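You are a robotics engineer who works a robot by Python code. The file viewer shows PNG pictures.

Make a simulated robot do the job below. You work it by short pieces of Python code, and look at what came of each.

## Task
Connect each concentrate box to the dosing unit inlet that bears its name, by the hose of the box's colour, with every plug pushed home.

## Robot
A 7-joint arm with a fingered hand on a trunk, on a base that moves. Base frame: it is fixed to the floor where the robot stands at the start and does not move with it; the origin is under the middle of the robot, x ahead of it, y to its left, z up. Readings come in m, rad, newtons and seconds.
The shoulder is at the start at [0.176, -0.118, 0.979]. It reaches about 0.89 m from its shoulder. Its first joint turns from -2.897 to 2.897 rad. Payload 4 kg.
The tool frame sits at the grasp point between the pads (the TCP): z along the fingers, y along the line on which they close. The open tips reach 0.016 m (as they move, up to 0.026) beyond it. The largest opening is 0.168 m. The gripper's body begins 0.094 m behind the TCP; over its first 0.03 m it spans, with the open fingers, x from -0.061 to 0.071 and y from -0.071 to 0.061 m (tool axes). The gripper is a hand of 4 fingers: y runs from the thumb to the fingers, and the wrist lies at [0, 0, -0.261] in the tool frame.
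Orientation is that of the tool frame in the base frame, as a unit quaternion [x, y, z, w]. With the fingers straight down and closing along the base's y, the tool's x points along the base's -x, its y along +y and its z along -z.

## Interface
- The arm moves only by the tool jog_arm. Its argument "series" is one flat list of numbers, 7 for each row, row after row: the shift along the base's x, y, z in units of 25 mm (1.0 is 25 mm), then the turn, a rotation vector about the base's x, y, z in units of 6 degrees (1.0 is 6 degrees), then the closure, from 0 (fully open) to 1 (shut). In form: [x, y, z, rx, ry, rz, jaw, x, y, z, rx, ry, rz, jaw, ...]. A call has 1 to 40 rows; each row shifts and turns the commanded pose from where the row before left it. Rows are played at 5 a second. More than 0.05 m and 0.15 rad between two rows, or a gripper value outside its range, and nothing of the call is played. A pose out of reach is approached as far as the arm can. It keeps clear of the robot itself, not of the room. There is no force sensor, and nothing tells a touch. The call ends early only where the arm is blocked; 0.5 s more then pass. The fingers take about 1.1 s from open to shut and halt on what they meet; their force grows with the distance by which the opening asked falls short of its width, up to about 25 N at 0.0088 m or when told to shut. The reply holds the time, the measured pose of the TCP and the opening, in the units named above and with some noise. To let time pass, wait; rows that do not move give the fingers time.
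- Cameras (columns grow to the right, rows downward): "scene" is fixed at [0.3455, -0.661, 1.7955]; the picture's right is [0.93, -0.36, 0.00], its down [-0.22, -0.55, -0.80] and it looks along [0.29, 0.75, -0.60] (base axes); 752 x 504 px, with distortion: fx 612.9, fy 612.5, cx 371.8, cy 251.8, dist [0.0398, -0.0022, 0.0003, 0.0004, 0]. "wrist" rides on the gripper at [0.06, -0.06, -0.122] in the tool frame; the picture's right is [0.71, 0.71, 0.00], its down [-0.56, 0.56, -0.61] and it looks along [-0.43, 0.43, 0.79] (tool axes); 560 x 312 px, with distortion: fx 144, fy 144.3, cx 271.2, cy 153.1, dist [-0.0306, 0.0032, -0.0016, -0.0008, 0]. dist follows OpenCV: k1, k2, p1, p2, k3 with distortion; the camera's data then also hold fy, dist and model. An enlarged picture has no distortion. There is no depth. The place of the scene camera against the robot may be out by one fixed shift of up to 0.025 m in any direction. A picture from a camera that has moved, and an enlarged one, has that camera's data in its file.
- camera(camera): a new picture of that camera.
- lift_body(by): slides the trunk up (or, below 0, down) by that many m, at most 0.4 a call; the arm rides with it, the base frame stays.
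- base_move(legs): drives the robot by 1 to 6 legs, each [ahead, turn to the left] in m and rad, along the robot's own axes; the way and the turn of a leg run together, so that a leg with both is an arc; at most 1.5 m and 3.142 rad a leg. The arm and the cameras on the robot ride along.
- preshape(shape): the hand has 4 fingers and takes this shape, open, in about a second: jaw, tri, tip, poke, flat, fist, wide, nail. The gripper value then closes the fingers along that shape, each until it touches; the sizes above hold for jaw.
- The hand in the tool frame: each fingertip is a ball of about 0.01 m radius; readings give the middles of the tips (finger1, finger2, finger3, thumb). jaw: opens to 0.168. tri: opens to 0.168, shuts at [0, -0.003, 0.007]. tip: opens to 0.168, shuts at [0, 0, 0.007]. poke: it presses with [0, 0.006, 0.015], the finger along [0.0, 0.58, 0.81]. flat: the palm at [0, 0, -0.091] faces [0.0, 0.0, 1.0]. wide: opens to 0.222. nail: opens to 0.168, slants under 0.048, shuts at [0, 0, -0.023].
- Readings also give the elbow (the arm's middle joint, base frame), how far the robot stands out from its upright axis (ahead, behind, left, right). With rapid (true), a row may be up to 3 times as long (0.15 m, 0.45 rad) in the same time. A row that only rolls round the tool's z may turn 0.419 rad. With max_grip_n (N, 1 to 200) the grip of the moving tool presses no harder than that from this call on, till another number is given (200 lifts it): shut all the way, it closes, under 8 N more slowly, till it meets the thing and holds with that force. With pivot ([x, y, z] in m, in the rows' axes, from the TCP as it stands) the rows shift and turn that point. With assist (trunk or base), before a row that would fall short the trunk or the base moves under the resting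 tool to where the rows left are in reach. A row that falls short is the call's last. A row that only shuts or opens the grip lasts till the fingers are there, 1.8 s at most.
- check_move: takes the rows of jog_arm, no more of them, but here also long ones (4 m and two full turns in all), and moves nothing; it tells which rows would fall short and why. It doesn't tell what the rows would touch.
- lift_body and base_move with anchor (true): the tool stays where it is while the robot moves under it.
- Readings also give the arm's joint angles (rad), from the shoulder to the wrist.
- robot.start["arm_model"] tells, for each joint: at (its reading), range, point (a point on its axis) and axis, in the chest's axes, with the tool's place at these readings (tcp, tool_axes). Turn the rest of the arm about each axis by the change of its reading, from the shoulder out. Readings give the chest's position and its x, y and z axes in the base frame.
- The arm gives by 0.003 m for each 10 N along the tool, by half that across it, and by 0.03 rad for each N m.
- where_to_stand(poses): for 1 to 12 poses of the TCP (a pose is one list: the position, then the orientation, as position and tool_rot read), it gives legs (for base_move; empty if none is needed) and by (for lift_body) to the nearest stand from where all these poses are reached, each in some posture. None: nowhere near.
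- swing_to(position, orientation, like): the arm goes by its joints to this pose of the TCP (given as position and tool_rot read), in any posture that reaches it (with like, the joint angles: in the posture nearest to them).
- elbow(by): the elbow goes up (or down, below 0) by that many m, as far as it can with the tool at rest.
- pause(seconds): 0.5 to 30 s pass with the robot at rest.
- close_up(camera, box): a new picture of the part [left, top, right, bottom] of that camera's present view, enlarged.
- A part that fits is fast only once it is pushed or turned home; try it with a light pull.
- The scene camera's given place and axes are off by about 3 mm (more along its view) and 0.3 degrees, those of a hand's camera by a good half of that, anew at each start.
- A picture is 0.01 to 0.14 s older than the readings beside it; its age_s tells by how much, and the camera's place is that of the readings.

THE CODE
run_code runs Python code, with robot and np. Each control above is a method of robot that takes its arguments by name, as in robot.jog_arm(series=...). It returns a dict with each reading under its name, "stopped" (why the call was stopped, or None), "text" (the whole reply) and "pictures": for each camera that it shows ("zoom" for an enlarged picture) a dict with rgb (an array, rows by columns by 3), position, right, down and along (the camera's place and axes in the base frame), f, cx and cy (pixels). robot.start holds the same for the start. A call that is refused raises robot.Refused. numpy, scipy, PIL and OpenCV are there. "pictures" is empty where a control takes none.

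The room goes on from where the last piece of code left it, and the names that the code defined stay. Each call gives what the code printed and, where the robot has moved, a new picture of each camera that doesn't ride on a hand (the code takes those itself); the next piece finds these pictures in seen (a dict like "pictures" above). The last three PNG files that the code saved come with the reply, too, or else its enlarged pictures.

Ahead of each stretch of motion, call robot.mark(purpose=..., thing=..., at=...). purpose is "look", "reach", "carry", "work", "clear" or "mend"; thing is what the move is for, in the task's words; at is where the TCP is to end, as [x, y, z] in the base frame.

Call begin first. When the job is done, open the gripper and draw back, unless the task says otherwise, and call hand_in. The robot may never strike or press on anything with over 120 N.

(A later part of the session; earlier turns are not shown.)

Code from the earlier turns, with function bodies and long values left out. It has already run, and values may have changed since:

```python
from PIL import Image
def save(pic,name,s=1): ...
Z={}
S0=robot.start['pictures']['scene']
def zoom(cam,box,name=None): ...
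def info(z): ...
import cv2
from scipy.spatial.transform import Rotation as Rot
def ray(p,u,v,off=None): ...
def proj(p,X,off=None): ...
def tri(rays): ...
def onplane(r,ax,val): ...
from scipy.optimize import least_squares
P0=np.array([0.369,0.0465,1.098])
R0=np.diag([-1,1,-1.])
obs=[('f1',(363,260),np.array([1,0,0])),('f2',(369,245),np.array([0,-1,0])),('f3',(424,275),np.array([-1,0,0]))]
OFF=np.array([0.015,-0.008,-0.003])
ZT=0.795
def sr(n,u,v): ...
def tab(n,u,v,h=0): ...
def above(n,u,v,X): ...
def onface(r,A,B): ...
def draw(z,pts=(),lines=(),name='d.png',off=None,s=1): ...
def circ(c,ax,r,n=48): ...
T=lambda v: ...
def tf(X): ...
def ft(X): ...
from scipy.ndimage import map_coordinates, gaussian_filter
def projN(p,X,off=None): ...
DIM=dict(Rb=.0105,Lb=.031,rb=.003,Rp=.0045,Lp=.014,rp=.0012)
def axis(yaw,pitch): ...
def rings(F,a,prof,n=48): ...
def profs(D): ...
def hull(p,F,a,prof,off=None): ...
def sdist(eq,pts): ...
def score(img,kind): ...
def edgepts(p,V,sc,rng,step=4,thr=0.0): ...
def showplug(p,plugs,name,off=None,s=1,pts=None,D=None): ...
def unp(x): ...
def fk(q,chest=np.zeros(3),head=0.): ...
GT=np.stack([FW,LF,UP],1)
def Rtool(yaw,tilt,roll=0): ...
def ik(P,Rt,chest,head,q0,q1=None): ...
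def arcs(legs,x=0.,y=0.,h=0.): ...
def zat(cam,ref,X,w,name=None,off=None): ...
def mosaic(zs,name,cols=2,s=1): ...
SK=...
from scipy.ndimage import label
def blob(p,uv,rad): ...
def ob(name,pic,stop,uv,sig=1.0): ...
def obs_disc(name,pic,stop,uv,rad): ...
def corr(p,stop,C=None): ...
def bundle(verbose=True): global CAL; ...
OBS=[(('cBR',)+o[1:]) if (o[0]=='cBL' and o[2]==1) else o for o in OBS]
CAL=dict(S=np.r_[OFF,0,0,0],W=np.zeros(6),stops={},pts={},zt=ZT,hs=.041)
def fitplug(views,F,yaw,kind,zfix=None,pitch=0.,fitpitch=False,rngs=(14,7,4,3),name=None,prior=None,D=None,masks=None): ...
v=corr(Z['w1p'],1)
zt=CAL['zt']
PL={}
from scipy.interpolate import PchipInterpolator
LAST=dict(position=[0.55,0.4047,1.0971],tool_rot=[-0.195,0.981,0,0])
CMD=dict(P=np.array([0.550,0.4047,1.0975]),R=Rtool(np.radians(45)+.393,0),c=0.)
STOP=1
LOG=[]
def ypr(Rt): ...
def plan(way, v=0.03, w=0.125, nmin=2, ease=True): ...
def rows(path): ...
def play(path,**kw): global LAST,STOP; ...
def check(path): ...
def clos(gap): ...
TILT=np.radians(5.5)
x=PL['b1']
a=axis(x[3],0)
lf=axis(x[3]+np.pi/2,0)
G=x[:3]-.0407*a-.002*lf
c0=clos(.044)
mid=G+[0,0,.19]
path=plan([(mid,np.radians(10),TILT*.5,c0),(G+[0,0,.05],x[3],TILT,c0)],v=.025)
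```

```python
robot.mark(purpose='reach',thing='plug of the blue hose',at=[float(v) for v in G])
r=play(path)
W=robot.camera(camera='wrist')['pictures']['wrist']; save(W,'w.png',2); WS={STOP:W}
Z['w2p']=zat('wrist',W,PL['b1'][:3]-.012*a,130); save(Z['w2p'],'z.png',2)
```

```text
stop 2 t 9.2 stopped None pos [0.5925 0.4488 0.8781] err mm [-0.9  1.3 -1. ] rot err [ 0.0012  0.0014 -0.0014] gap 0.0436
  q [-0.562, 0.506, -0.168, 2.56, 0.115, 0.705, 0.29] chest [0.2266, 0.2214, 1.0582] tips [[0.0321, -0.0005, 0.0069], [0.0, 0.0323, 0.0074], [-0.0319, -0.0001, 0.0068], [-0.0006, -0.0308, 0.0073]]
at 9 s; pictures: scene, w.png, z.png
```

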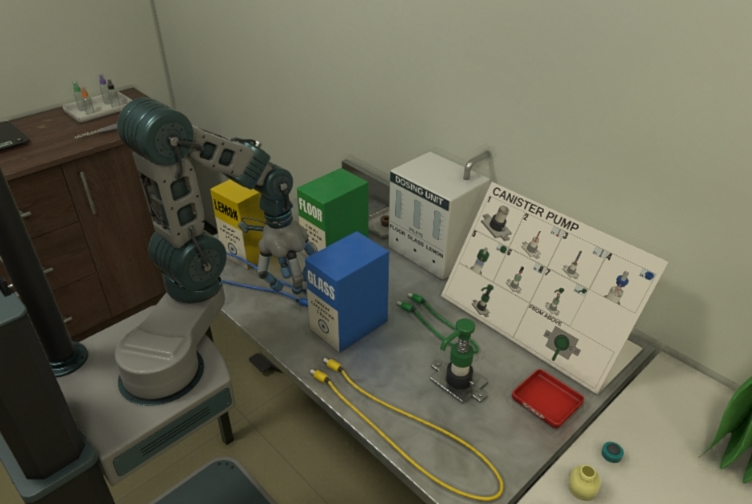

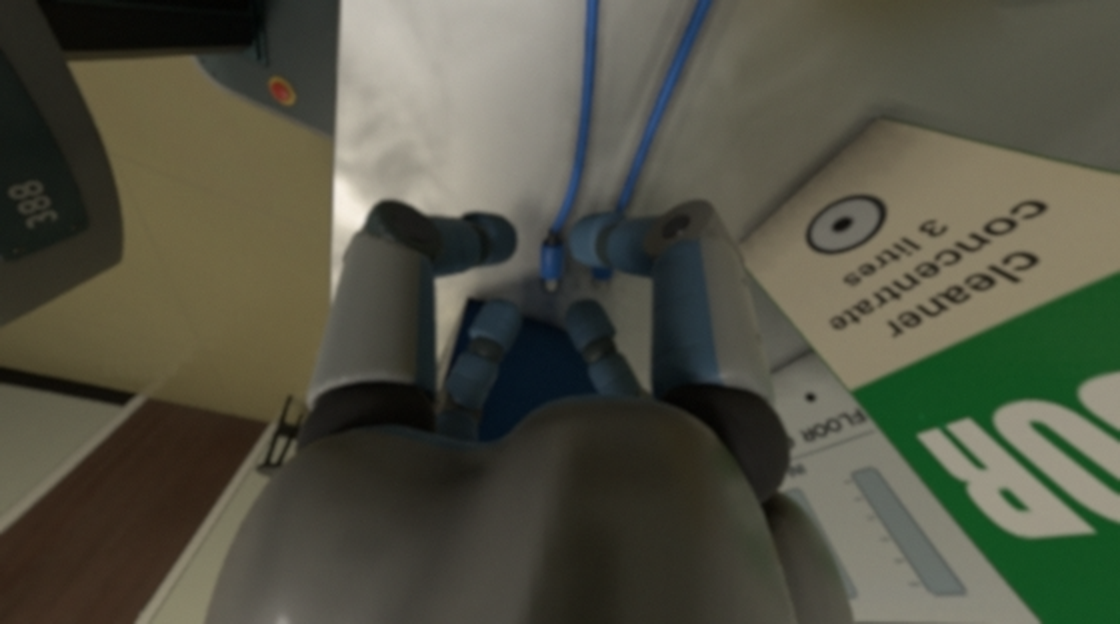

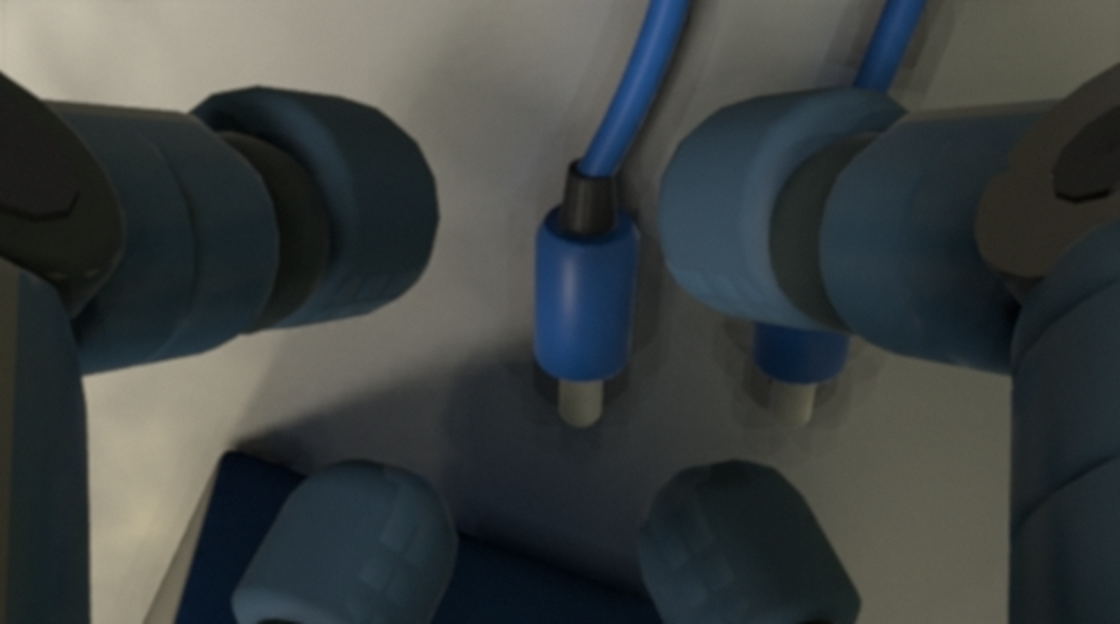

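```python
Pm=np.array(LAST['position']);Rm=Rot.from_quat(LAST['tool_rot']).as_matrix()
Z['s2h']=zat('scene',corr(S0,'S'),Pm+[0,0,.05],130); save(Z['s2h'],'z.png',2)
Z['w2a']=zoom('wrist',[140,80,280,230]);Z['w2b']=zoom('wrist',[270,80,410,230])
mosaic([Z['w2a'],Z['w2b']],'m.png',2,1.6)
info(Z['w2a']);info(Z['w2b'])
```

```text
{'position': [0.5182, 0.5102, 0.9911], 'right': [0.6459, 0.7634, 0.0008], 'down': [0.5535, -0.4691, 0.6882], 'along': [0.5258, -0.4441, -0.7255], 'f': 291.0, 'cx': 407.7, 'cy': 151.0, 'age_s': 0.023} (312, 560, 3)
{'position': [0.5182, 0.5102, 0.9911], 'right': [0.6459, 0.7634, 0.0008], 'down': [0.5535, -0.4691, 0.6882], 'along': [0.5258, -0.4441, -0.7255], 'f': 289.3, 'cx': 136.0, 'cy': 150.9, 'age_s': 0.023} (312, 560, 3)
at 9 s; pictures: z.png, m.png
```

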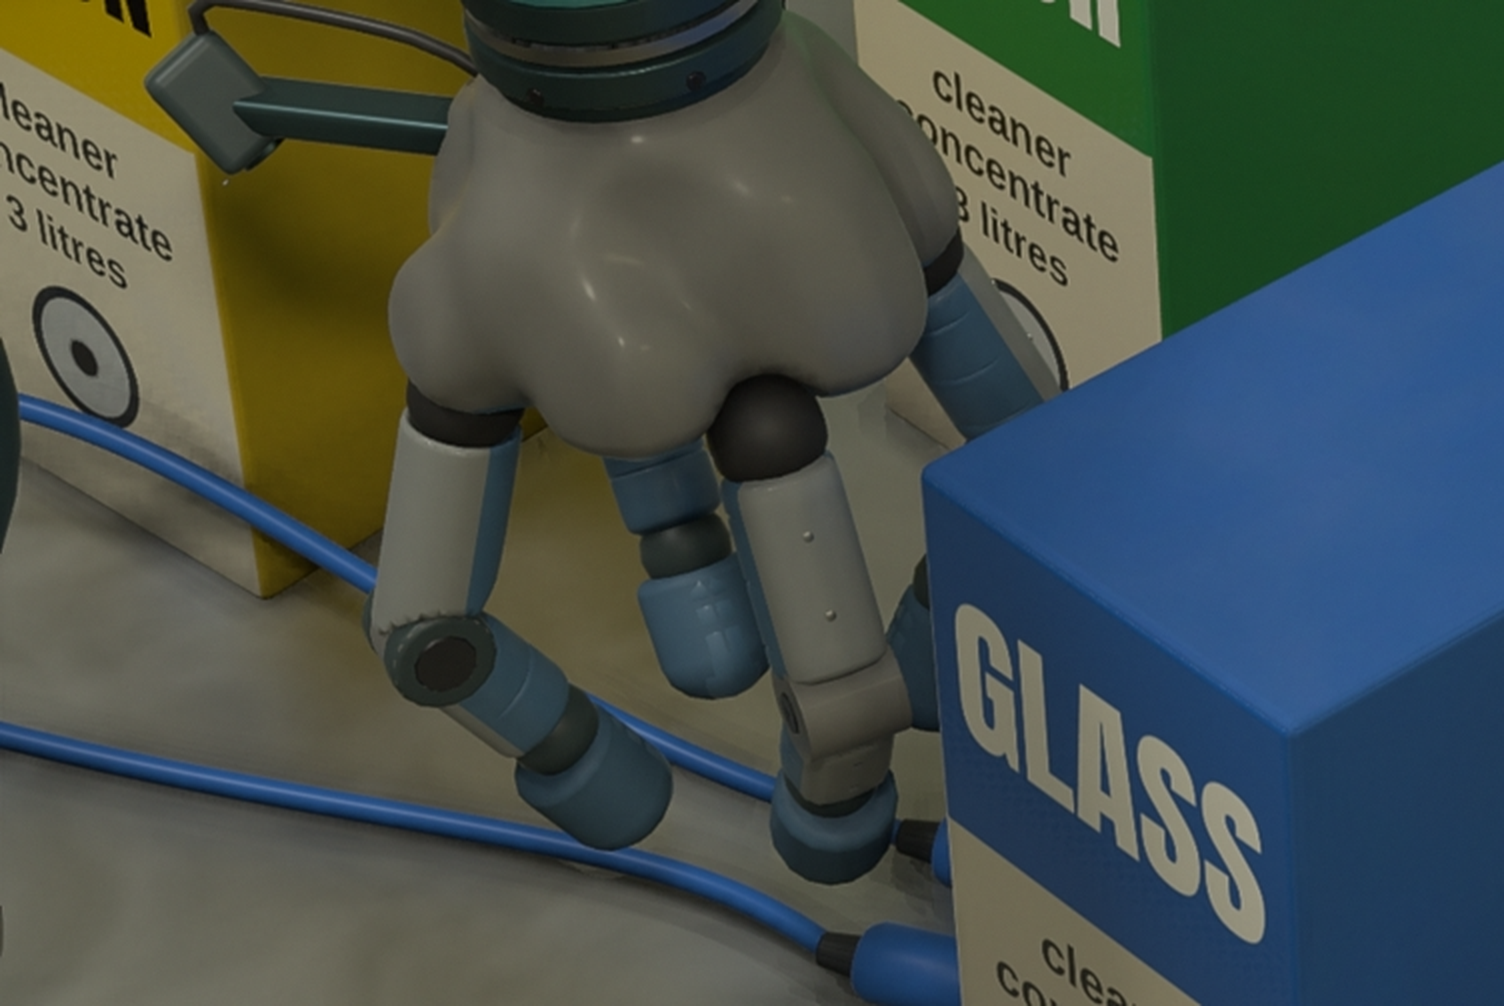

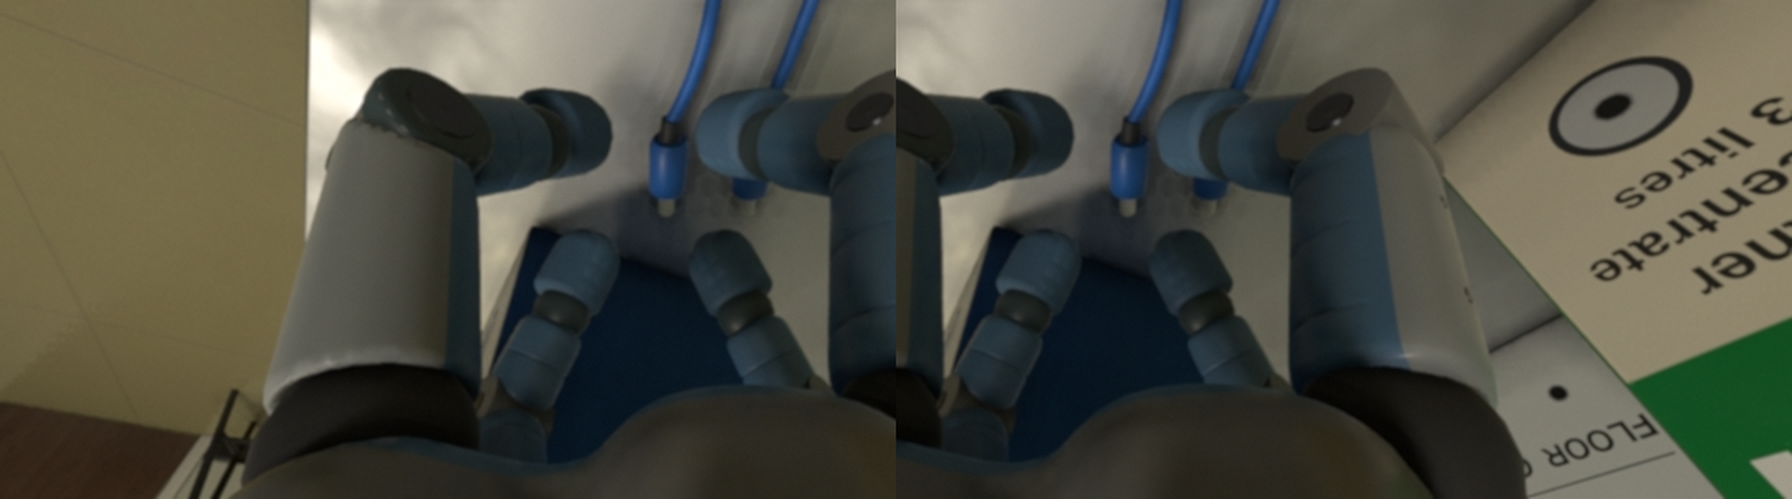

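```python
def totool(X): return Rm.T@(np.array(X)-Pm)
def tray(p,stop,u,v):
    o,d=ray(corr(p,stop),u,v); return totool(o),Rm.T@d
print('thumb mid disc',tri([tray(Z['s2h'],'S',446/2,663/2),tray(Z['w2a'],2,443/1.6,107/1.6)]))
for yy in (-.009,-.010,-.011): print('f1 disc',onplane(tray(Z['w2b'],2,(1331-896)/1.6,110/1.6),1,yy))
print('thumb ball',onplane(tray(Z['s2h'],'S',560/2,733/2),0,0),'cap',onplane(tray(Z['s2h'],'S',597/2,778/2),0,0))
print('f3 base',onplane(tray(Z['s2h'],'S',768/2,425/2),1,0))
print('f3 disc',onplane(tray(Z['s2h'],'S',792/2,712/2),1,-.01))
for n,uv in dict(f2ball=(742,310),f2cap=(727,262)).items(): print(n,onplane(tray(Z['w2a'],2,uv[0]/1.6,uv[1]/1.6),0,0))
for n,uv in dict(f3ball=(562,312),f3cap=(580,262)).items(): print(n,onplane(tray(Z['w2a'],2,uv[0]/1.6,uv[1]/1.6),1,0))
TT=lambda v:Pm+Rm@np.array(v)
def sph(p,X,r): return circ(X,X-p['position'],r)
for nm,key,st,s in (('z.png','s2h','S',2),('z2.png','w2p',2,2)):
    p=corr(Z[key],st)
    draw(p,lines=[(sph(p,TT(t),.01),(255,0,0)) for t in LAST['fingertips']]+[(sph(p,TT(np.array(d)*.066+[0,0,-.036]),.011),(255,255,0)) for d in ([1,0,0],[-1,0,0],[0,1,0],[0,-1,0])][:4 if st=='S' else 0],name=nm,s=s)
```

```text
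thumb mid disc (array([ 0.004 , -0.0643, -0.0317]), [0.002159033085710251, 0.002159033085710317])
f1 disc [ 0.064  -0.009  -0.0369]
f1 disc [ 0.0639 -0.01   -0.0385]
f1 disc [ 0.0638 -0.011  -0.0401]
thumb ball [ 0.     -0.0439 -0.009 ] cap [ 0.     -0.0386  0.0046]
f3 base [-0.0412  0.     -0.0919]
f3 disc [-0.0561 -0.01   -0.0367]
f2ball [ 0.      0.039  -0.0129]
f2cap [0.     0.0355 0.0087]
f3ball [-0.048   0.     -0.0078]
f3cap [-0.0424  0.      0.0145]
at 9 s; pictures: z.png, z2.png
```

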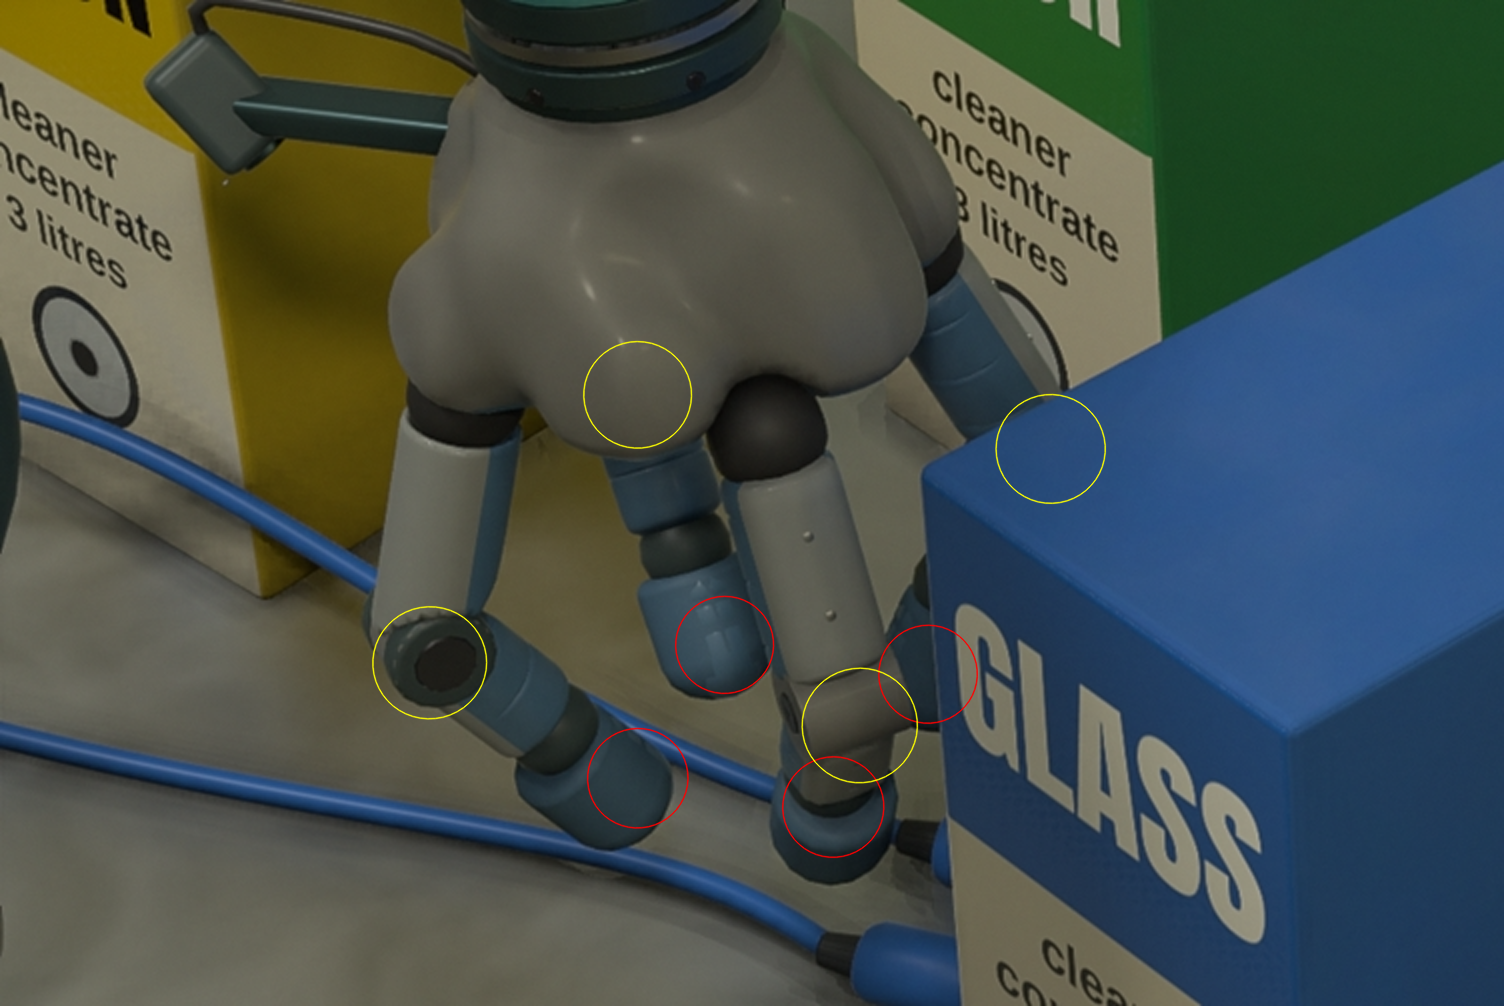

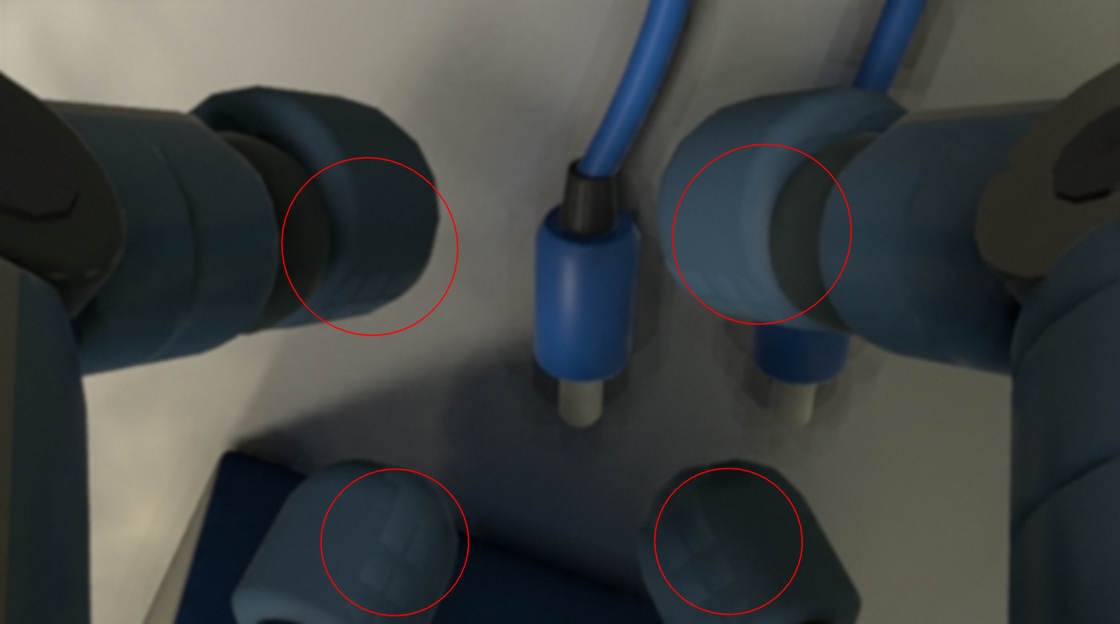

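```python
def see_sock(n,w=60,stop=None,show=True):
    stop=stop or STOP; Wc=corr(WS[stop],stop); X=CAL['pts'][n]
    z=zat('wrist',Wc,X,w); zc=corr(z,stop); uv=proj(zc,X); rad=.005*z['f']/((X-zc['position'])@zc['along'])
    c,m=blob(z,uv,rad); print(n,'pred',uv.round(1),'seen',c.round(1),'area',m.sum(),'rad',round(rad,1))
    im=np.array(z['rgb']).astype(np.uint8).copy(); cs,_=cv2.findContours(m.astype(np.uint8),cv2.RETR_EXTERNAL,cv2.CHAIN_APPROX_NONE); cv2.drawContours(im,cs,-1,(255,0,0),1)
    return z,c,im
ims=[]
for n in ('Fbox','Fin'):
    z,c,im=see_sock(n); ob(n,z,STOP,c,.7); ims.append(im)
Z['w2q']=zat('wrist',corr(W,2),PL['b1'][:3]-.008*a+.015*lf,70)
Z['w2c']=zat('wrist',corr(W,2),CAL['pts']['cFL'],70);Z['w2d']=zat('wrist',corr(W,2),CAL['pts']['cBL'],70)
mosaic(ims+[Z['w2c'],Z['w2d']],'m.png',2,1)
bundle()
v1,v2=corr(Z['w1p'],1),corr(Z['w2q'],2)
x,m,k=fitplug([v1,v2],PL['b1'][:3],PL['b1'][3],'b',name='fit.png',rngs=(20,10,5,3)); print(x,np.degrees(x[3]),m,k)
```

```text
Fbox pred [274.7 157.3] seen [303.3 137.4] area 4603 rad 38.6
Fin pred [276.  154.3] seen [293.8 145.8] area 1524 rad 21.1
S [ 0.0151  0.0022 -0.0123 -0.0006 -0.0014  0.0013] W [-0.0011  0.0001  0.0007  0.0011 -0.0005 -0.0007] zt 0.8021 +- 0.0018 hs 0.0428 +- 0.0011 cost 6.7
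Gbox [0.6212 0.3018 0.845 ] [0.6892 0.0447 0.845 ]
Lbox [0.4899 0.6627 0.8449] [0.7039 0.4285 0.8449]
Fbox [0.6845 0.5897 0.8449] [0.8566 0.2874 0.8449]
Fin [0.9033 0.548  0.8449] [1.0434 0.166  0.8449]
Gin [0.9278 0.4876 0.8449] [1.0433 0.1009 0.8449]
Lin [0.9523 0.4273 0.8449] [1.0432 0.0358 0.8449]
[]
[ 0.6274  0.4252  0.8087 -0.7197  0.0001] -41.23421047808982 0.7287162553456028 340
at 9 s; pictures: m.png
```

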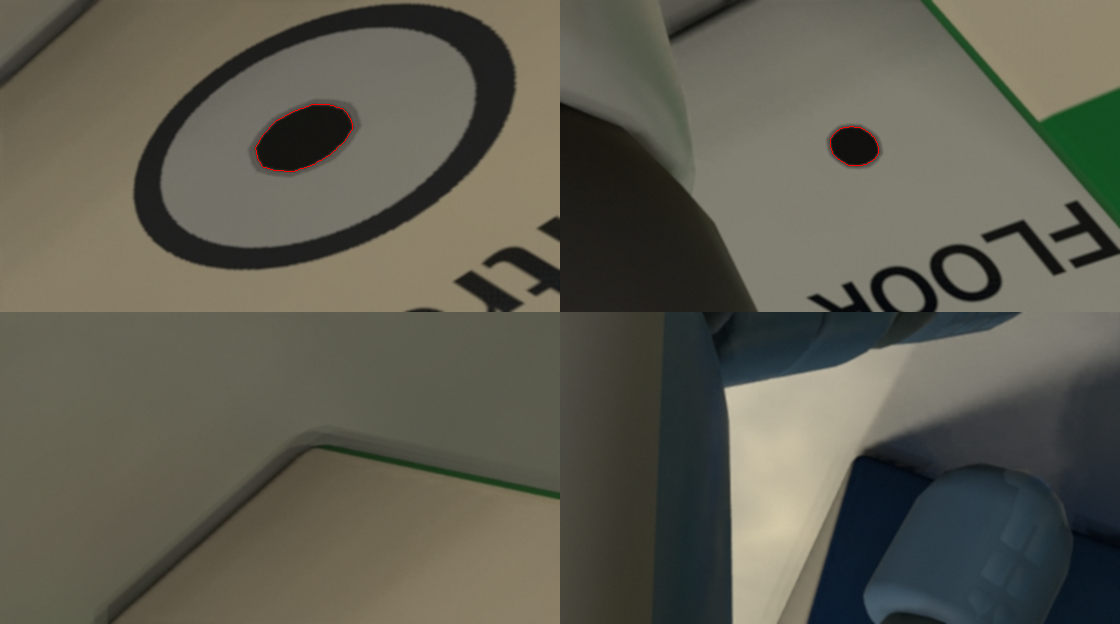

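```python
ob('cFL',Z['w2c'],2,(317,133),4); ob('cBL',Z['w2d'],2,(298,144),4)
def plug_obs(name,views,x,kind):
    for p,st in views:
        v=corr(p,st); xx,m,k=fitplug([v],x[:3],x[3],kind,zfix=x[2],rngs=(6,4,3))
        uv=proj(v,xx[:3]-.008*axis(xx[3],0)); ob(name,p,st,uv,1.0); print(name,st,xx,np.degrees(xx[3]).round(1),round(m,2),k)
plug_obs('pb1',[(Z['w1p'],1),(Z['w2q'],2)],x,'b')
bundle(); print(CAL['stops'],CAL['pts']['pb1'])
v1,v2=corr(Z['w1p'],1),corr(Z['w2q'],2)
x,m,k=fitplug([v1,v2],x[:3],x[3],'b',name='fit.png',rngs=(8,5,3)); print(x,np.degrees(x[3]),m,k); PL['b1']=x
Image.open('fit.png').save('fit2.png')
```

```text
pb1 1 [ 0.6273  0.4253  0.8087 -0.7134  0.    ] -40.9 0.27 153
pb1 2 [ 0.6275  0.4252  0.8087 -0.7205  0.0001] -41.3 0.75 187
S [ 0.0149  0.0011 -0.0114 -0.0005 -0.0015  0.0011] W [-0.0012  0.0003  0.0007  0.0009 -0.0007 -0.0009] zt 0.8010 +- 0.0015 hs 0.0438 +- 0.0007 cost 8.8
Gbox [0.6215 0.3017 0.8449] [0.6895 0.0445 0.8449]
Lbox [0.4902 0.663  0.8448] [0.7044 0.4286 0.8448]
Fbox [0.6849 0.5898 0.8449] [0.857  0.2873 0.8449]
Fin [0.9041 0.548  0.8449] [1.0441 0.1658 0.8449]
Gin [0.9286 0.4876 0.8448] [1.044  0.1006 0.8448]
Lin [0.9531 0.4273 0.8448] [1.0438 0.0355 0.8448]
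[]
{0: array([-0.0003, -0.0005, -0.0007, -0.0011,  0.0013, -0.0003]), 1: array([ 0.0003,  0.0005,  0.0003,  0.001 , -0.0004,  0.0004]), 2: array([ 0.    , -0.0002,  0.0002, -0.0004,  0.0002,  0.0001])} [0.6212 0.4305 0.8098]
[ 0.6273  0.4253  0.8097 -0.7182  0.0001] -41.15256740042629 0.5116456299753835 341
at 9 s; pictures: none, as the robot has not moved
```

```python
def true_pose():
    Pm=np.array(LAST['position']);Rm=Rot.from_quat(LAST['tool_rot']).as_matrix(); e=CAL['stops'].get(STOP,np.zeros(6))
    return Pm+e[:3],Rot.from_rotvec(e[3:]).as_matrix()@Rm
def bias(n=3):
    return np.mean([l[3]-l[1] for l in LOG[-n:]],0)
a=axis(x[3],0); lf=axis(x[3]+np.pi/2,0); zt=.8005
G=x[:3]-.0413*a; G[2]=zt+.0197
B=true_pose()[0]-CMD['P']; print(B)
path=plan([(G-B-.002*lf+[0,0,.012],x[3],TILT,c0),(G-B-.002*lf,x[3],TILT,c0)],v=.02)
r=play(path)
def wpic(name=None):
    W=robot.camera(camera='wrist')['pictures']['wrist']; WS[STOP]=W
    if name: save(W,name,2)
    return W
W=wpic()
Z['w3p']=zat('wrist',W,x[:3]-.02*a,130); save(Z['w3p'],'z.png',2)
Z['s3h']=zat('scene',corr(S0,'S'),G+[0,0,.01],70); save(Z['s3h'],'z2.png',1)
```

```text
[-0.0008  0.0011 -0.0008]
stop 3 t 10.7 stopped None pos [0.5959 0.4496 0.8211] err mm [ 0.2 -0.2  0.1] rot err [ 0.0004 -0.0005  0.0037] gap 0.0435
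  q [-0.674, 0.688, 0.098, 2.555, 0.094, 0.443, 0.265] chest [0.2268, 0.2212, 1.0583] tips [[0.0309, -0.0007, 0.0055], [0.0, 0.0323, 0.0074], [-0.0319, -0.0001, 0.0068], [-0.0006, -0.0308, 0.0073]]
at 11 s; pictures: scene, z.png, z2.png
```

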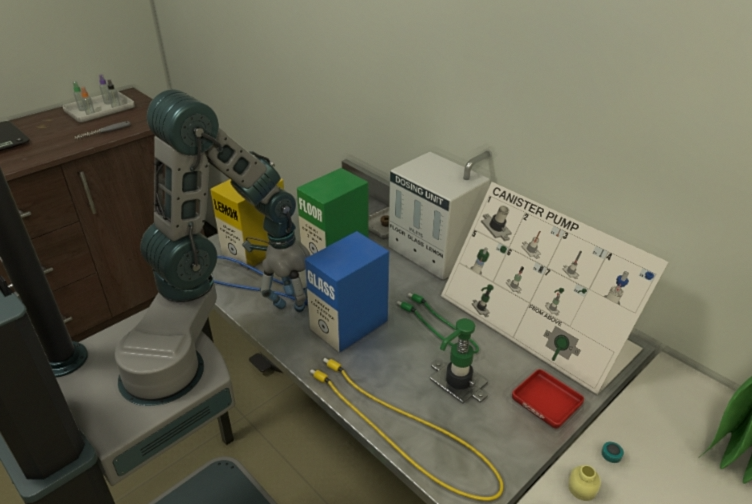

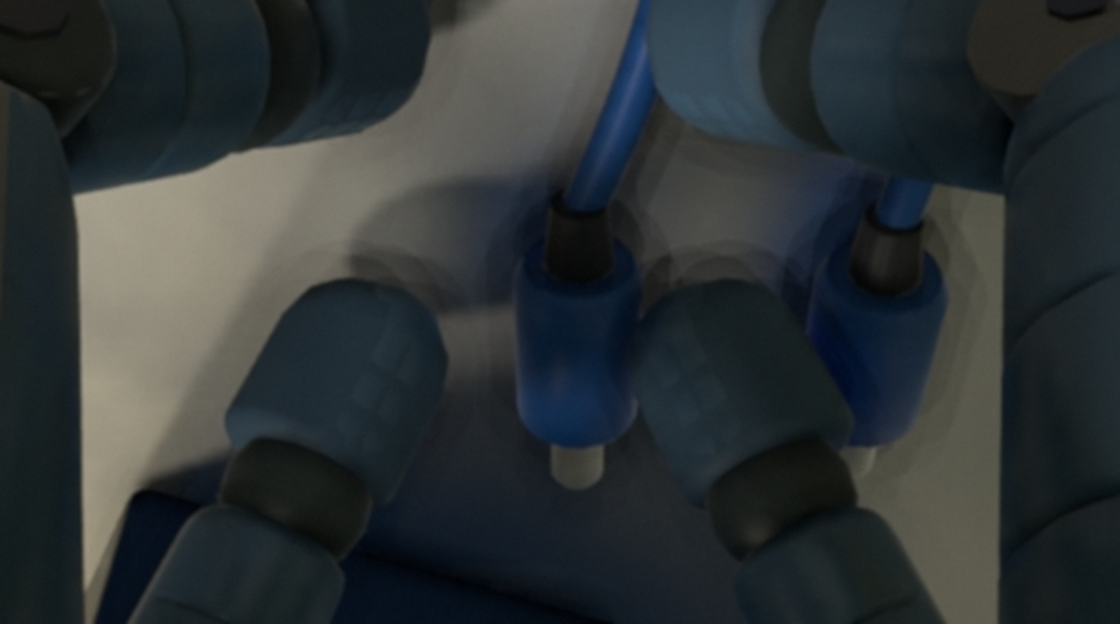

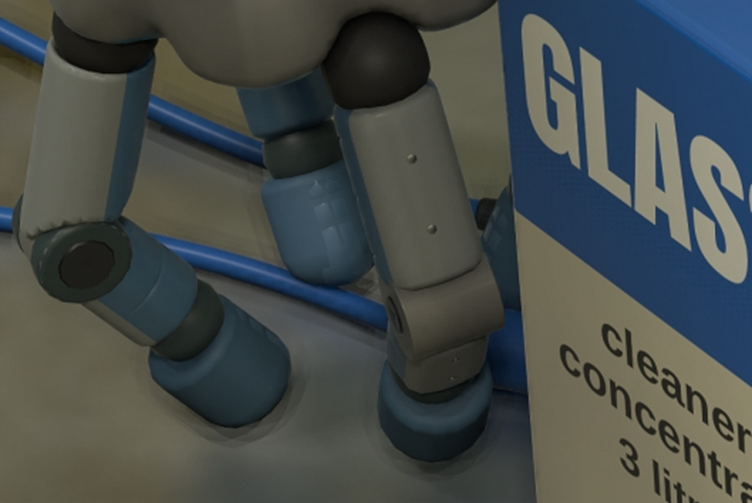

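```python
Z['w3q']=zat('wrist',W,x[:3]-.008*a,60)
v3=corr(Z['w3q'],3)
x3,m,k=fitplug([v3],x[:3],x[3],'b',zfix=x[2],name='fit.png',rngs=(14,8,5,3)); print(x3,np.degrees(x3[3]),m,k)
def ingrip(X,pose=None):
    P,R=pose or true_pose(); return GT.T@R.T@(np.array(X)-P)
print(ingrip(x3[:3]))
P=CMD['P'].copy(); Rr=CMD['R'].copy(); c1=clos(.022)
path=[(P+.0015*lf+[0,0,-.0004],Rr,clos(.038)),(P+.003*lf+[0,0,-.0008],Rr,clos(.032)),(P+.003*lf+[0,0,-.0008],Rr,clos(.026)),(P+.003*lf+[0,0,-.0008],Rr,c1),(P+.003*lf+[0,0,-.0008],Rr,c1)]
r=play(path,max_grip_n=15)
W=wpic()
Z['w4p']=zat('wrist',W,x[:3]-.02*a,130); save(Z['w4p'],'z.png',2)
Z['s4h']=zat('scene',corr(S0,'S'),G+[0,0,.01],70); save(Z['s4h'],'z2.png',1)
```

```text
[ 0.6288  0.4257  0.8097 -0.705   0.0001] -40.39165313915156 0.9899096051962601 187
[ 0.0392  0.0035 -0.0152]
stop 4 t 13.3 stopped None pos [0.5968 0.4531 0.8198] err mm [-0.8  1.  -0.4] rot err [-0.0024 -0.0006  0.0036] gap 0.0229
  q [-0.719, 0.75, 0.12, 2.524, 0.094, 0.45, 0.248] chest [0.2267, 0.2214, 1.058] tips [[0.021, -0.0003, 0.0071], [-0.0007, 0.0215, 0.0073], [-0.0215, -0.0003, 0.0072], [-0.0009, -0.0193, 0.0068]]
at 13 s; pictures: scene, fit.png, z.png, z2.png
```

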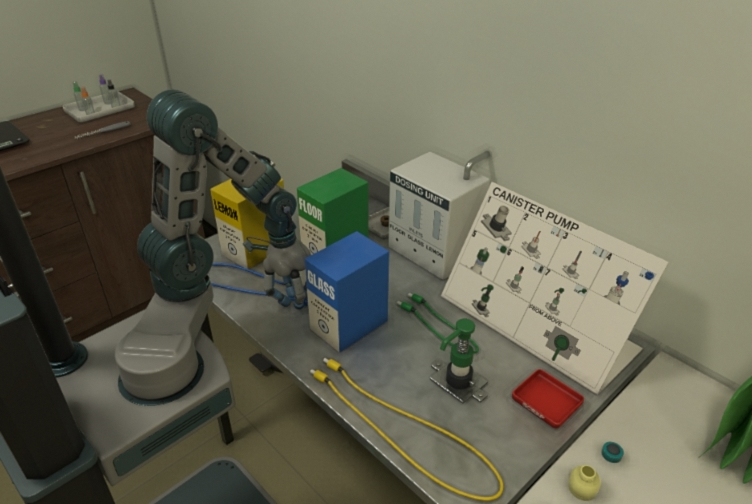

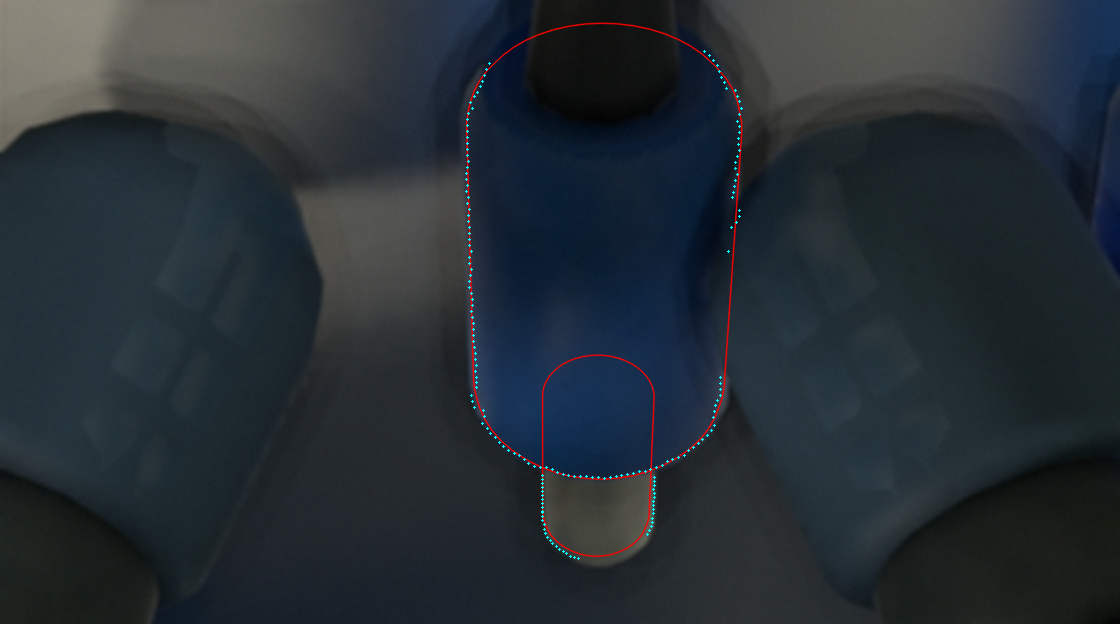

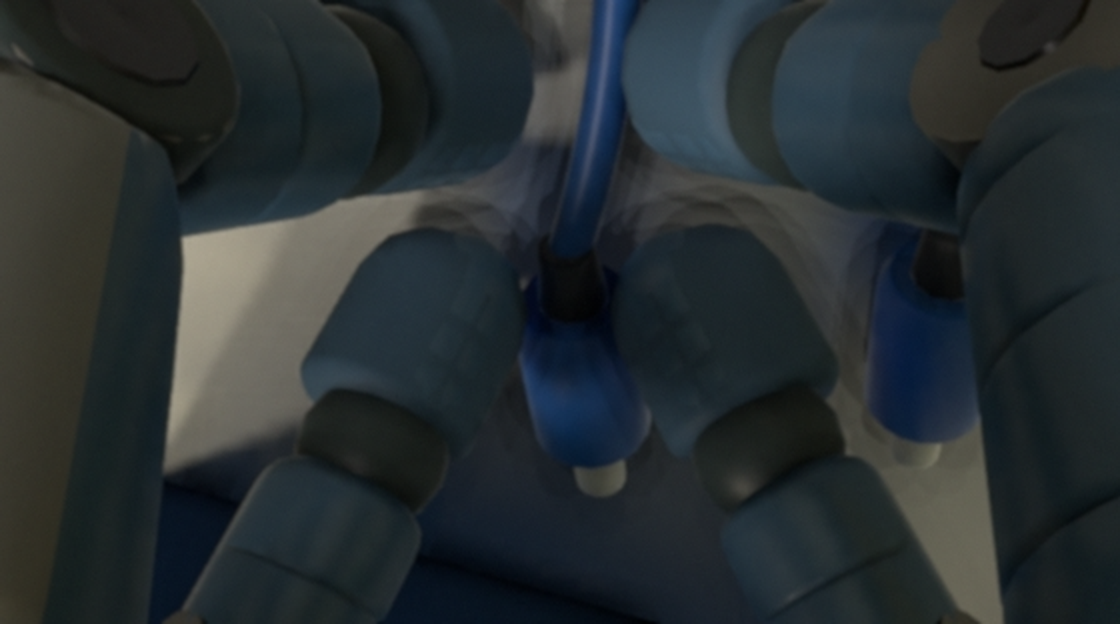

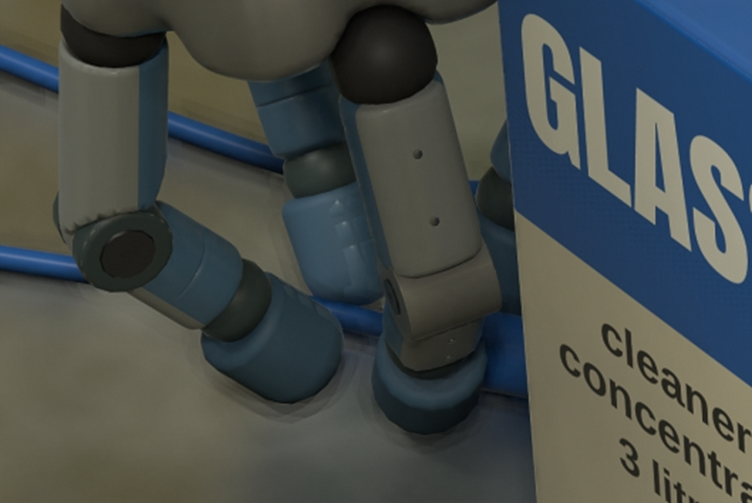

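```python
Z['w4q']=zat('wrist',W,x[:3]-.012*a,64)
v4=corr(Z['w4q'],4)
def gam(p,g=.55):
    q=dict(p); q['rgb']=(255*(np.asarray(p['rgb'],float)/255)**g*1.15).clip(0,255).astype(np.uint8); return q
save(gam(v4),'z.png',2.5)
F0=x3[:3]+.003*lf
x4,m,k=fitplug([v4],F0,x3[3]+.15,'b',zfix=x[2],name='fit.png',rngs=(24,14,8,5,3),masks=[lambda e:e[:,1]>150]); print(x4,np.degrees(x4[3]),m,k)
print(ingrip(x4[:3]))
Pm,Rm=true_pose()
for t in LAST['fingertips']:
    X=Pm+Rm@np.array(t); d=X-x4[:3]; a4=axis(x4[3],0); print(X,'along',d@a4,'lat',d@axis(x4[3]+np.pi/2,0),'up',d[2])
```

```text
[ 0.6332  0.4246  0.8097 -0.5884 -0.0001] -33.714764431629526 0.8418636089052711 121
[ 0.0449  0.0023 -0.0145]
[0.5956 0.4735 0.8112] along -0.05841671716080549 lat 0.019818862191198057 up 0.0015216295996226537
[0.6188 0.4535 0.814 ] along -0.028020003130772127 lat 0.016036361415590714 up 0.00433276176636721
[0.5985 0.4312 0.8141] along -0.03252055327060007 lat -0.013756750139586582 up 0.004407275521159715
[0.5782 0.4504 0.8118] along -0.06006260787184149 lat -0.009124144395369016 up 0.0020633061611043946
at 13 s; pictures: z.png, fit.png
```

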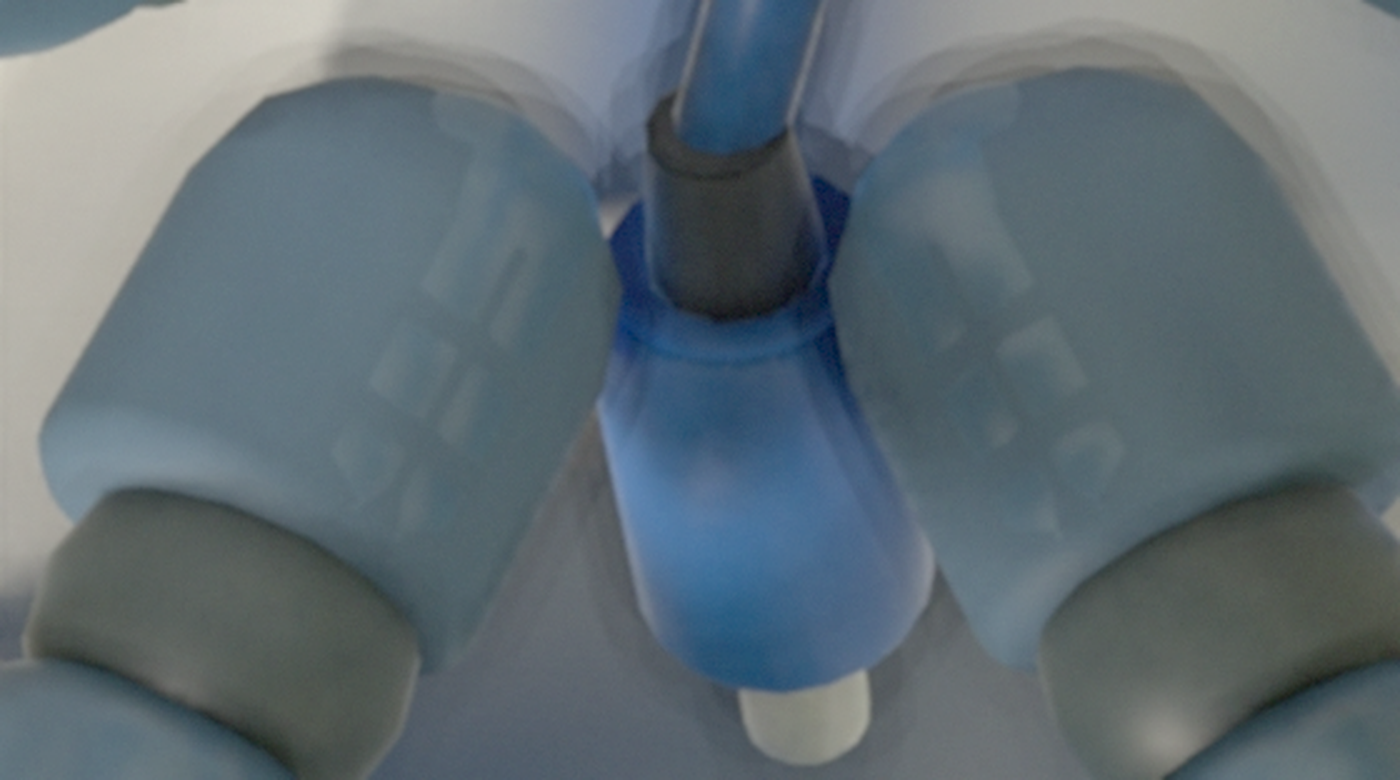

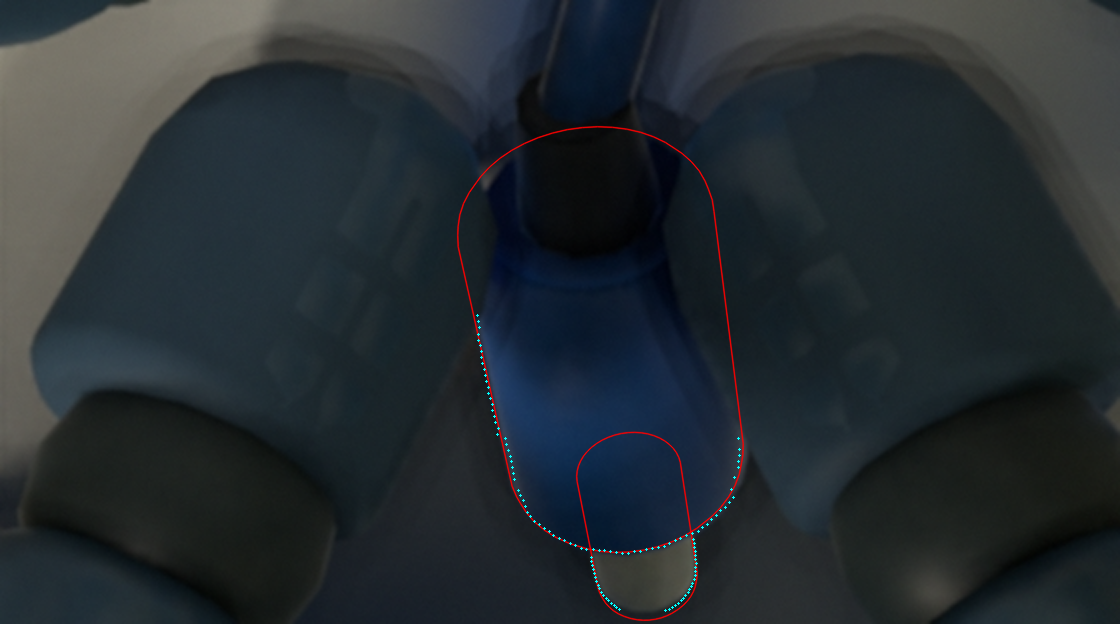

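```python
robot.mark(purpose='mend',thing='plug of the blue hose',at=[float(v) for v in CMD['P']+.008*a])
yaw0=ypr(CMD['R'])[0]; yaw=yaw0+np.radians(4); TILT=np.radians(5)
a4=axis(x4[3],0); C=x4[:3]-.0195*a4
B=bias(3); print(B)
G=C-.0187*axis(yaw,0)-B; G[2]=CMD['P'][2]
print('shift',G-CMD['P'])
c0=clos(.042); P=CMD['P'].copy()
path=[(P+[0,0,.0008],CMD['R'],c0),(P+[0,0,.001],CMD['R'],c0),((P+G)/2+[0,0,.001],Rtool((yaw+yaw0)/2,TILT),c0),(G+[0,0,.0003],Rtool(yaw,TILT),c0)]
r=play(path)
W=wpic(); v5=corr(zat('wrist',W,x4[:3]-.025*a4,110),STOP); save(gam(v5),'z.png',2)
q5=corr(zat('wrist',W,x4[:3]-.008*a4,64),STOP)
x5,m,k=fitplug([q5],x4[:3],x4[3],'b',zfix=x[2],name='fit.png',rngs=(24,14,8,5,3)); print(x5,np.degrees(x5[3]),m,k)
def tiprel(xx):
    Pm,Rm=true_pose(); aa=axis(xx[3],xx[4]); ll=axis(xx[3]+np.pi/2,0)
    for t in LAST['fingertips']:
        d=Pm+Rm@np.array(t)-xx[:3]; print('  tip along %.4f lat %.4f up %.4f'%(d@aa,d@ll,d@np.cross(aa,ll)))
tiprel(x5)
```

```text
[-0.0005  0.0007 -0.0004]
shift [ 0.0049 -0.0061  0.    ]
stop 5 t 15.1 stopped None pos [0.6023 0.4471 0.8206] err mm [-0.2  1.1  0.1] rot err [-0.0033 -0.001  -0.0039] gap 0.0424
  q [-0.789, 0.899, 0.152, 2.477, 0.082, 0.459, 0.11] chest [0.2261, 0.2201, 1.0577] tips [[0.0319, 0.0, 0.0063], [-0.0008, 0.0298, 0.0072], [-0.0307, 0.0002, 0.0064], [0.0011, -0.0307, 0.0067]]
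[ 0.6327  0.4235  0.8097 -0.6145 -0.0001] -35.20590310066752 1.0107846001657208 193
  tip along -0.0595 lat 0.0250 up 0.0026
  tip along -0.0155 lat 0.0213 up 0.0057
  tip along -0.0169 lat -0.0207 up 0.0066
  tip along -0.0610 lat -0.0184 up 0.0023
at 15 s; pictures: scene, z.png, fit.png
```

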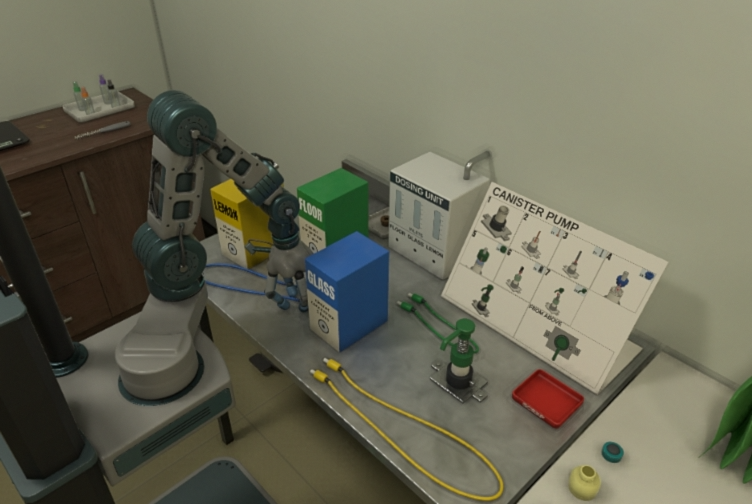

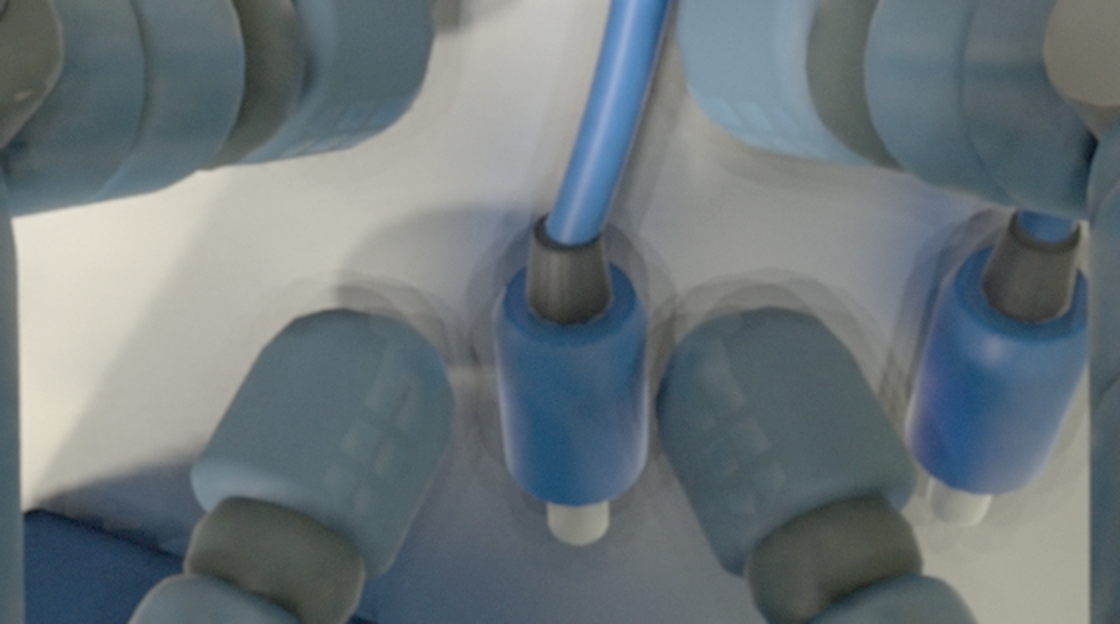

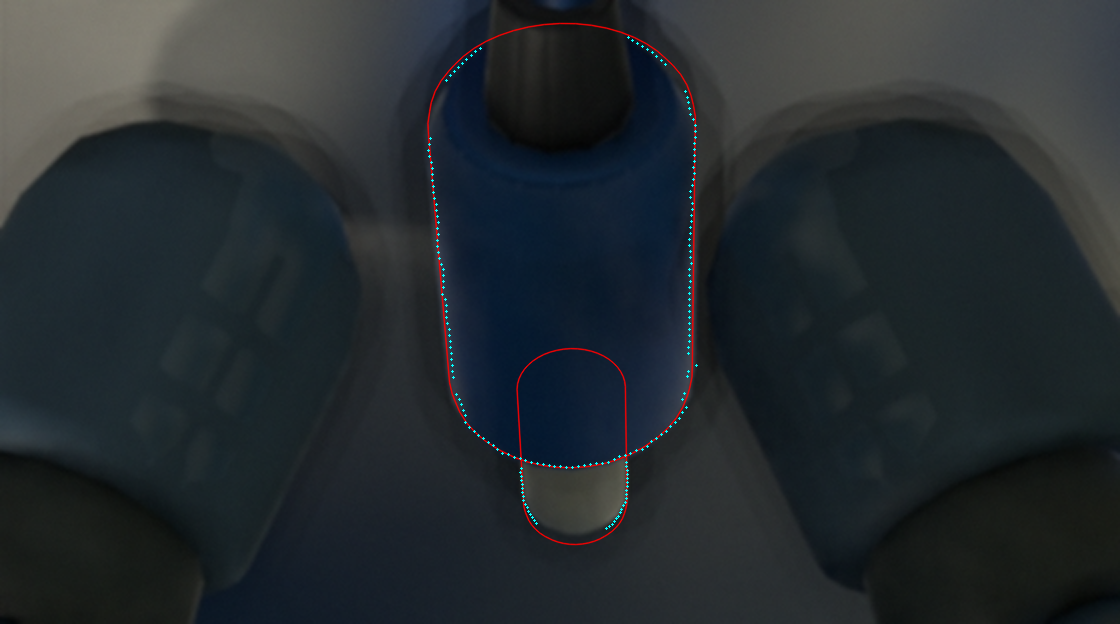

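```python
aa=axis(yaw,0); ll=axis(yaw+np.pi/2,0); P=CMD['P'].copy(); Rr=CMD['R'].copy()
P2=P+.003*aa+.0018*ll+[0,0,-.0013]
robot.mark(purpose='reach',thing='plug of the blue hose',at=[float(v) for v in P2])
path=[(P2,Rr,c0),(P2,Rr,clos(.034)),(P2,Rr,clos(.028)),(P2,Rr,c1),(P2,Rr,c1)]
r=play(path,max_grip_n=15)
W=wpic(); v6=corr(zat('wrist',W,x5[:3]-.025*a4,110),STOP); save(gam(v6),'z.png',2)
q6=corr(zat('wrist',W,x5[:3]-.008*a4,64),STOP)
x6,m,k=fitplug([q6],x5[:3],x5[3],'b',zfix=x[2],name='fit.png',rngs=(24,14,8,5,3)); print(x6,np.degrees(x6[3]),m,k); tiprel(x6)
```

```text
stop 6 t 21.9 stopped None pos [0.607  0.4466 0.8199] err mm [1.  0.9 0.7] rot err [-0.0047 -0.0025 -0.0024] gap 0.0321
  q [-0.784, 0.894, 0.162, 2.464, 0.084, 0.459, 0.11] chest [0.2259, 0.2201, 1.0577] tips [[0.0079, -0.0008, -0.0019], [0.0003, 0.0174, 0.0032], [-0.0192, 0.0001, 0.0027], [0.0009, -0.0148, 0.0006]]
[ 0.63    0.4275  0.8097 -0.6052 -0.    ] -34.67431692014881 0.25449417819785936 110
  tip along -0.0359 lat 0.0079 up 0.0115
  tip along -0.0169 lat 0.0146 up 0.0081
  tip along -0.0166 lat -0.0115 up 0.0088
  tip along -0.0413 lat -0.0067 up 0.0086
at 23 s; pictures: scene, z.png, fit.png
```

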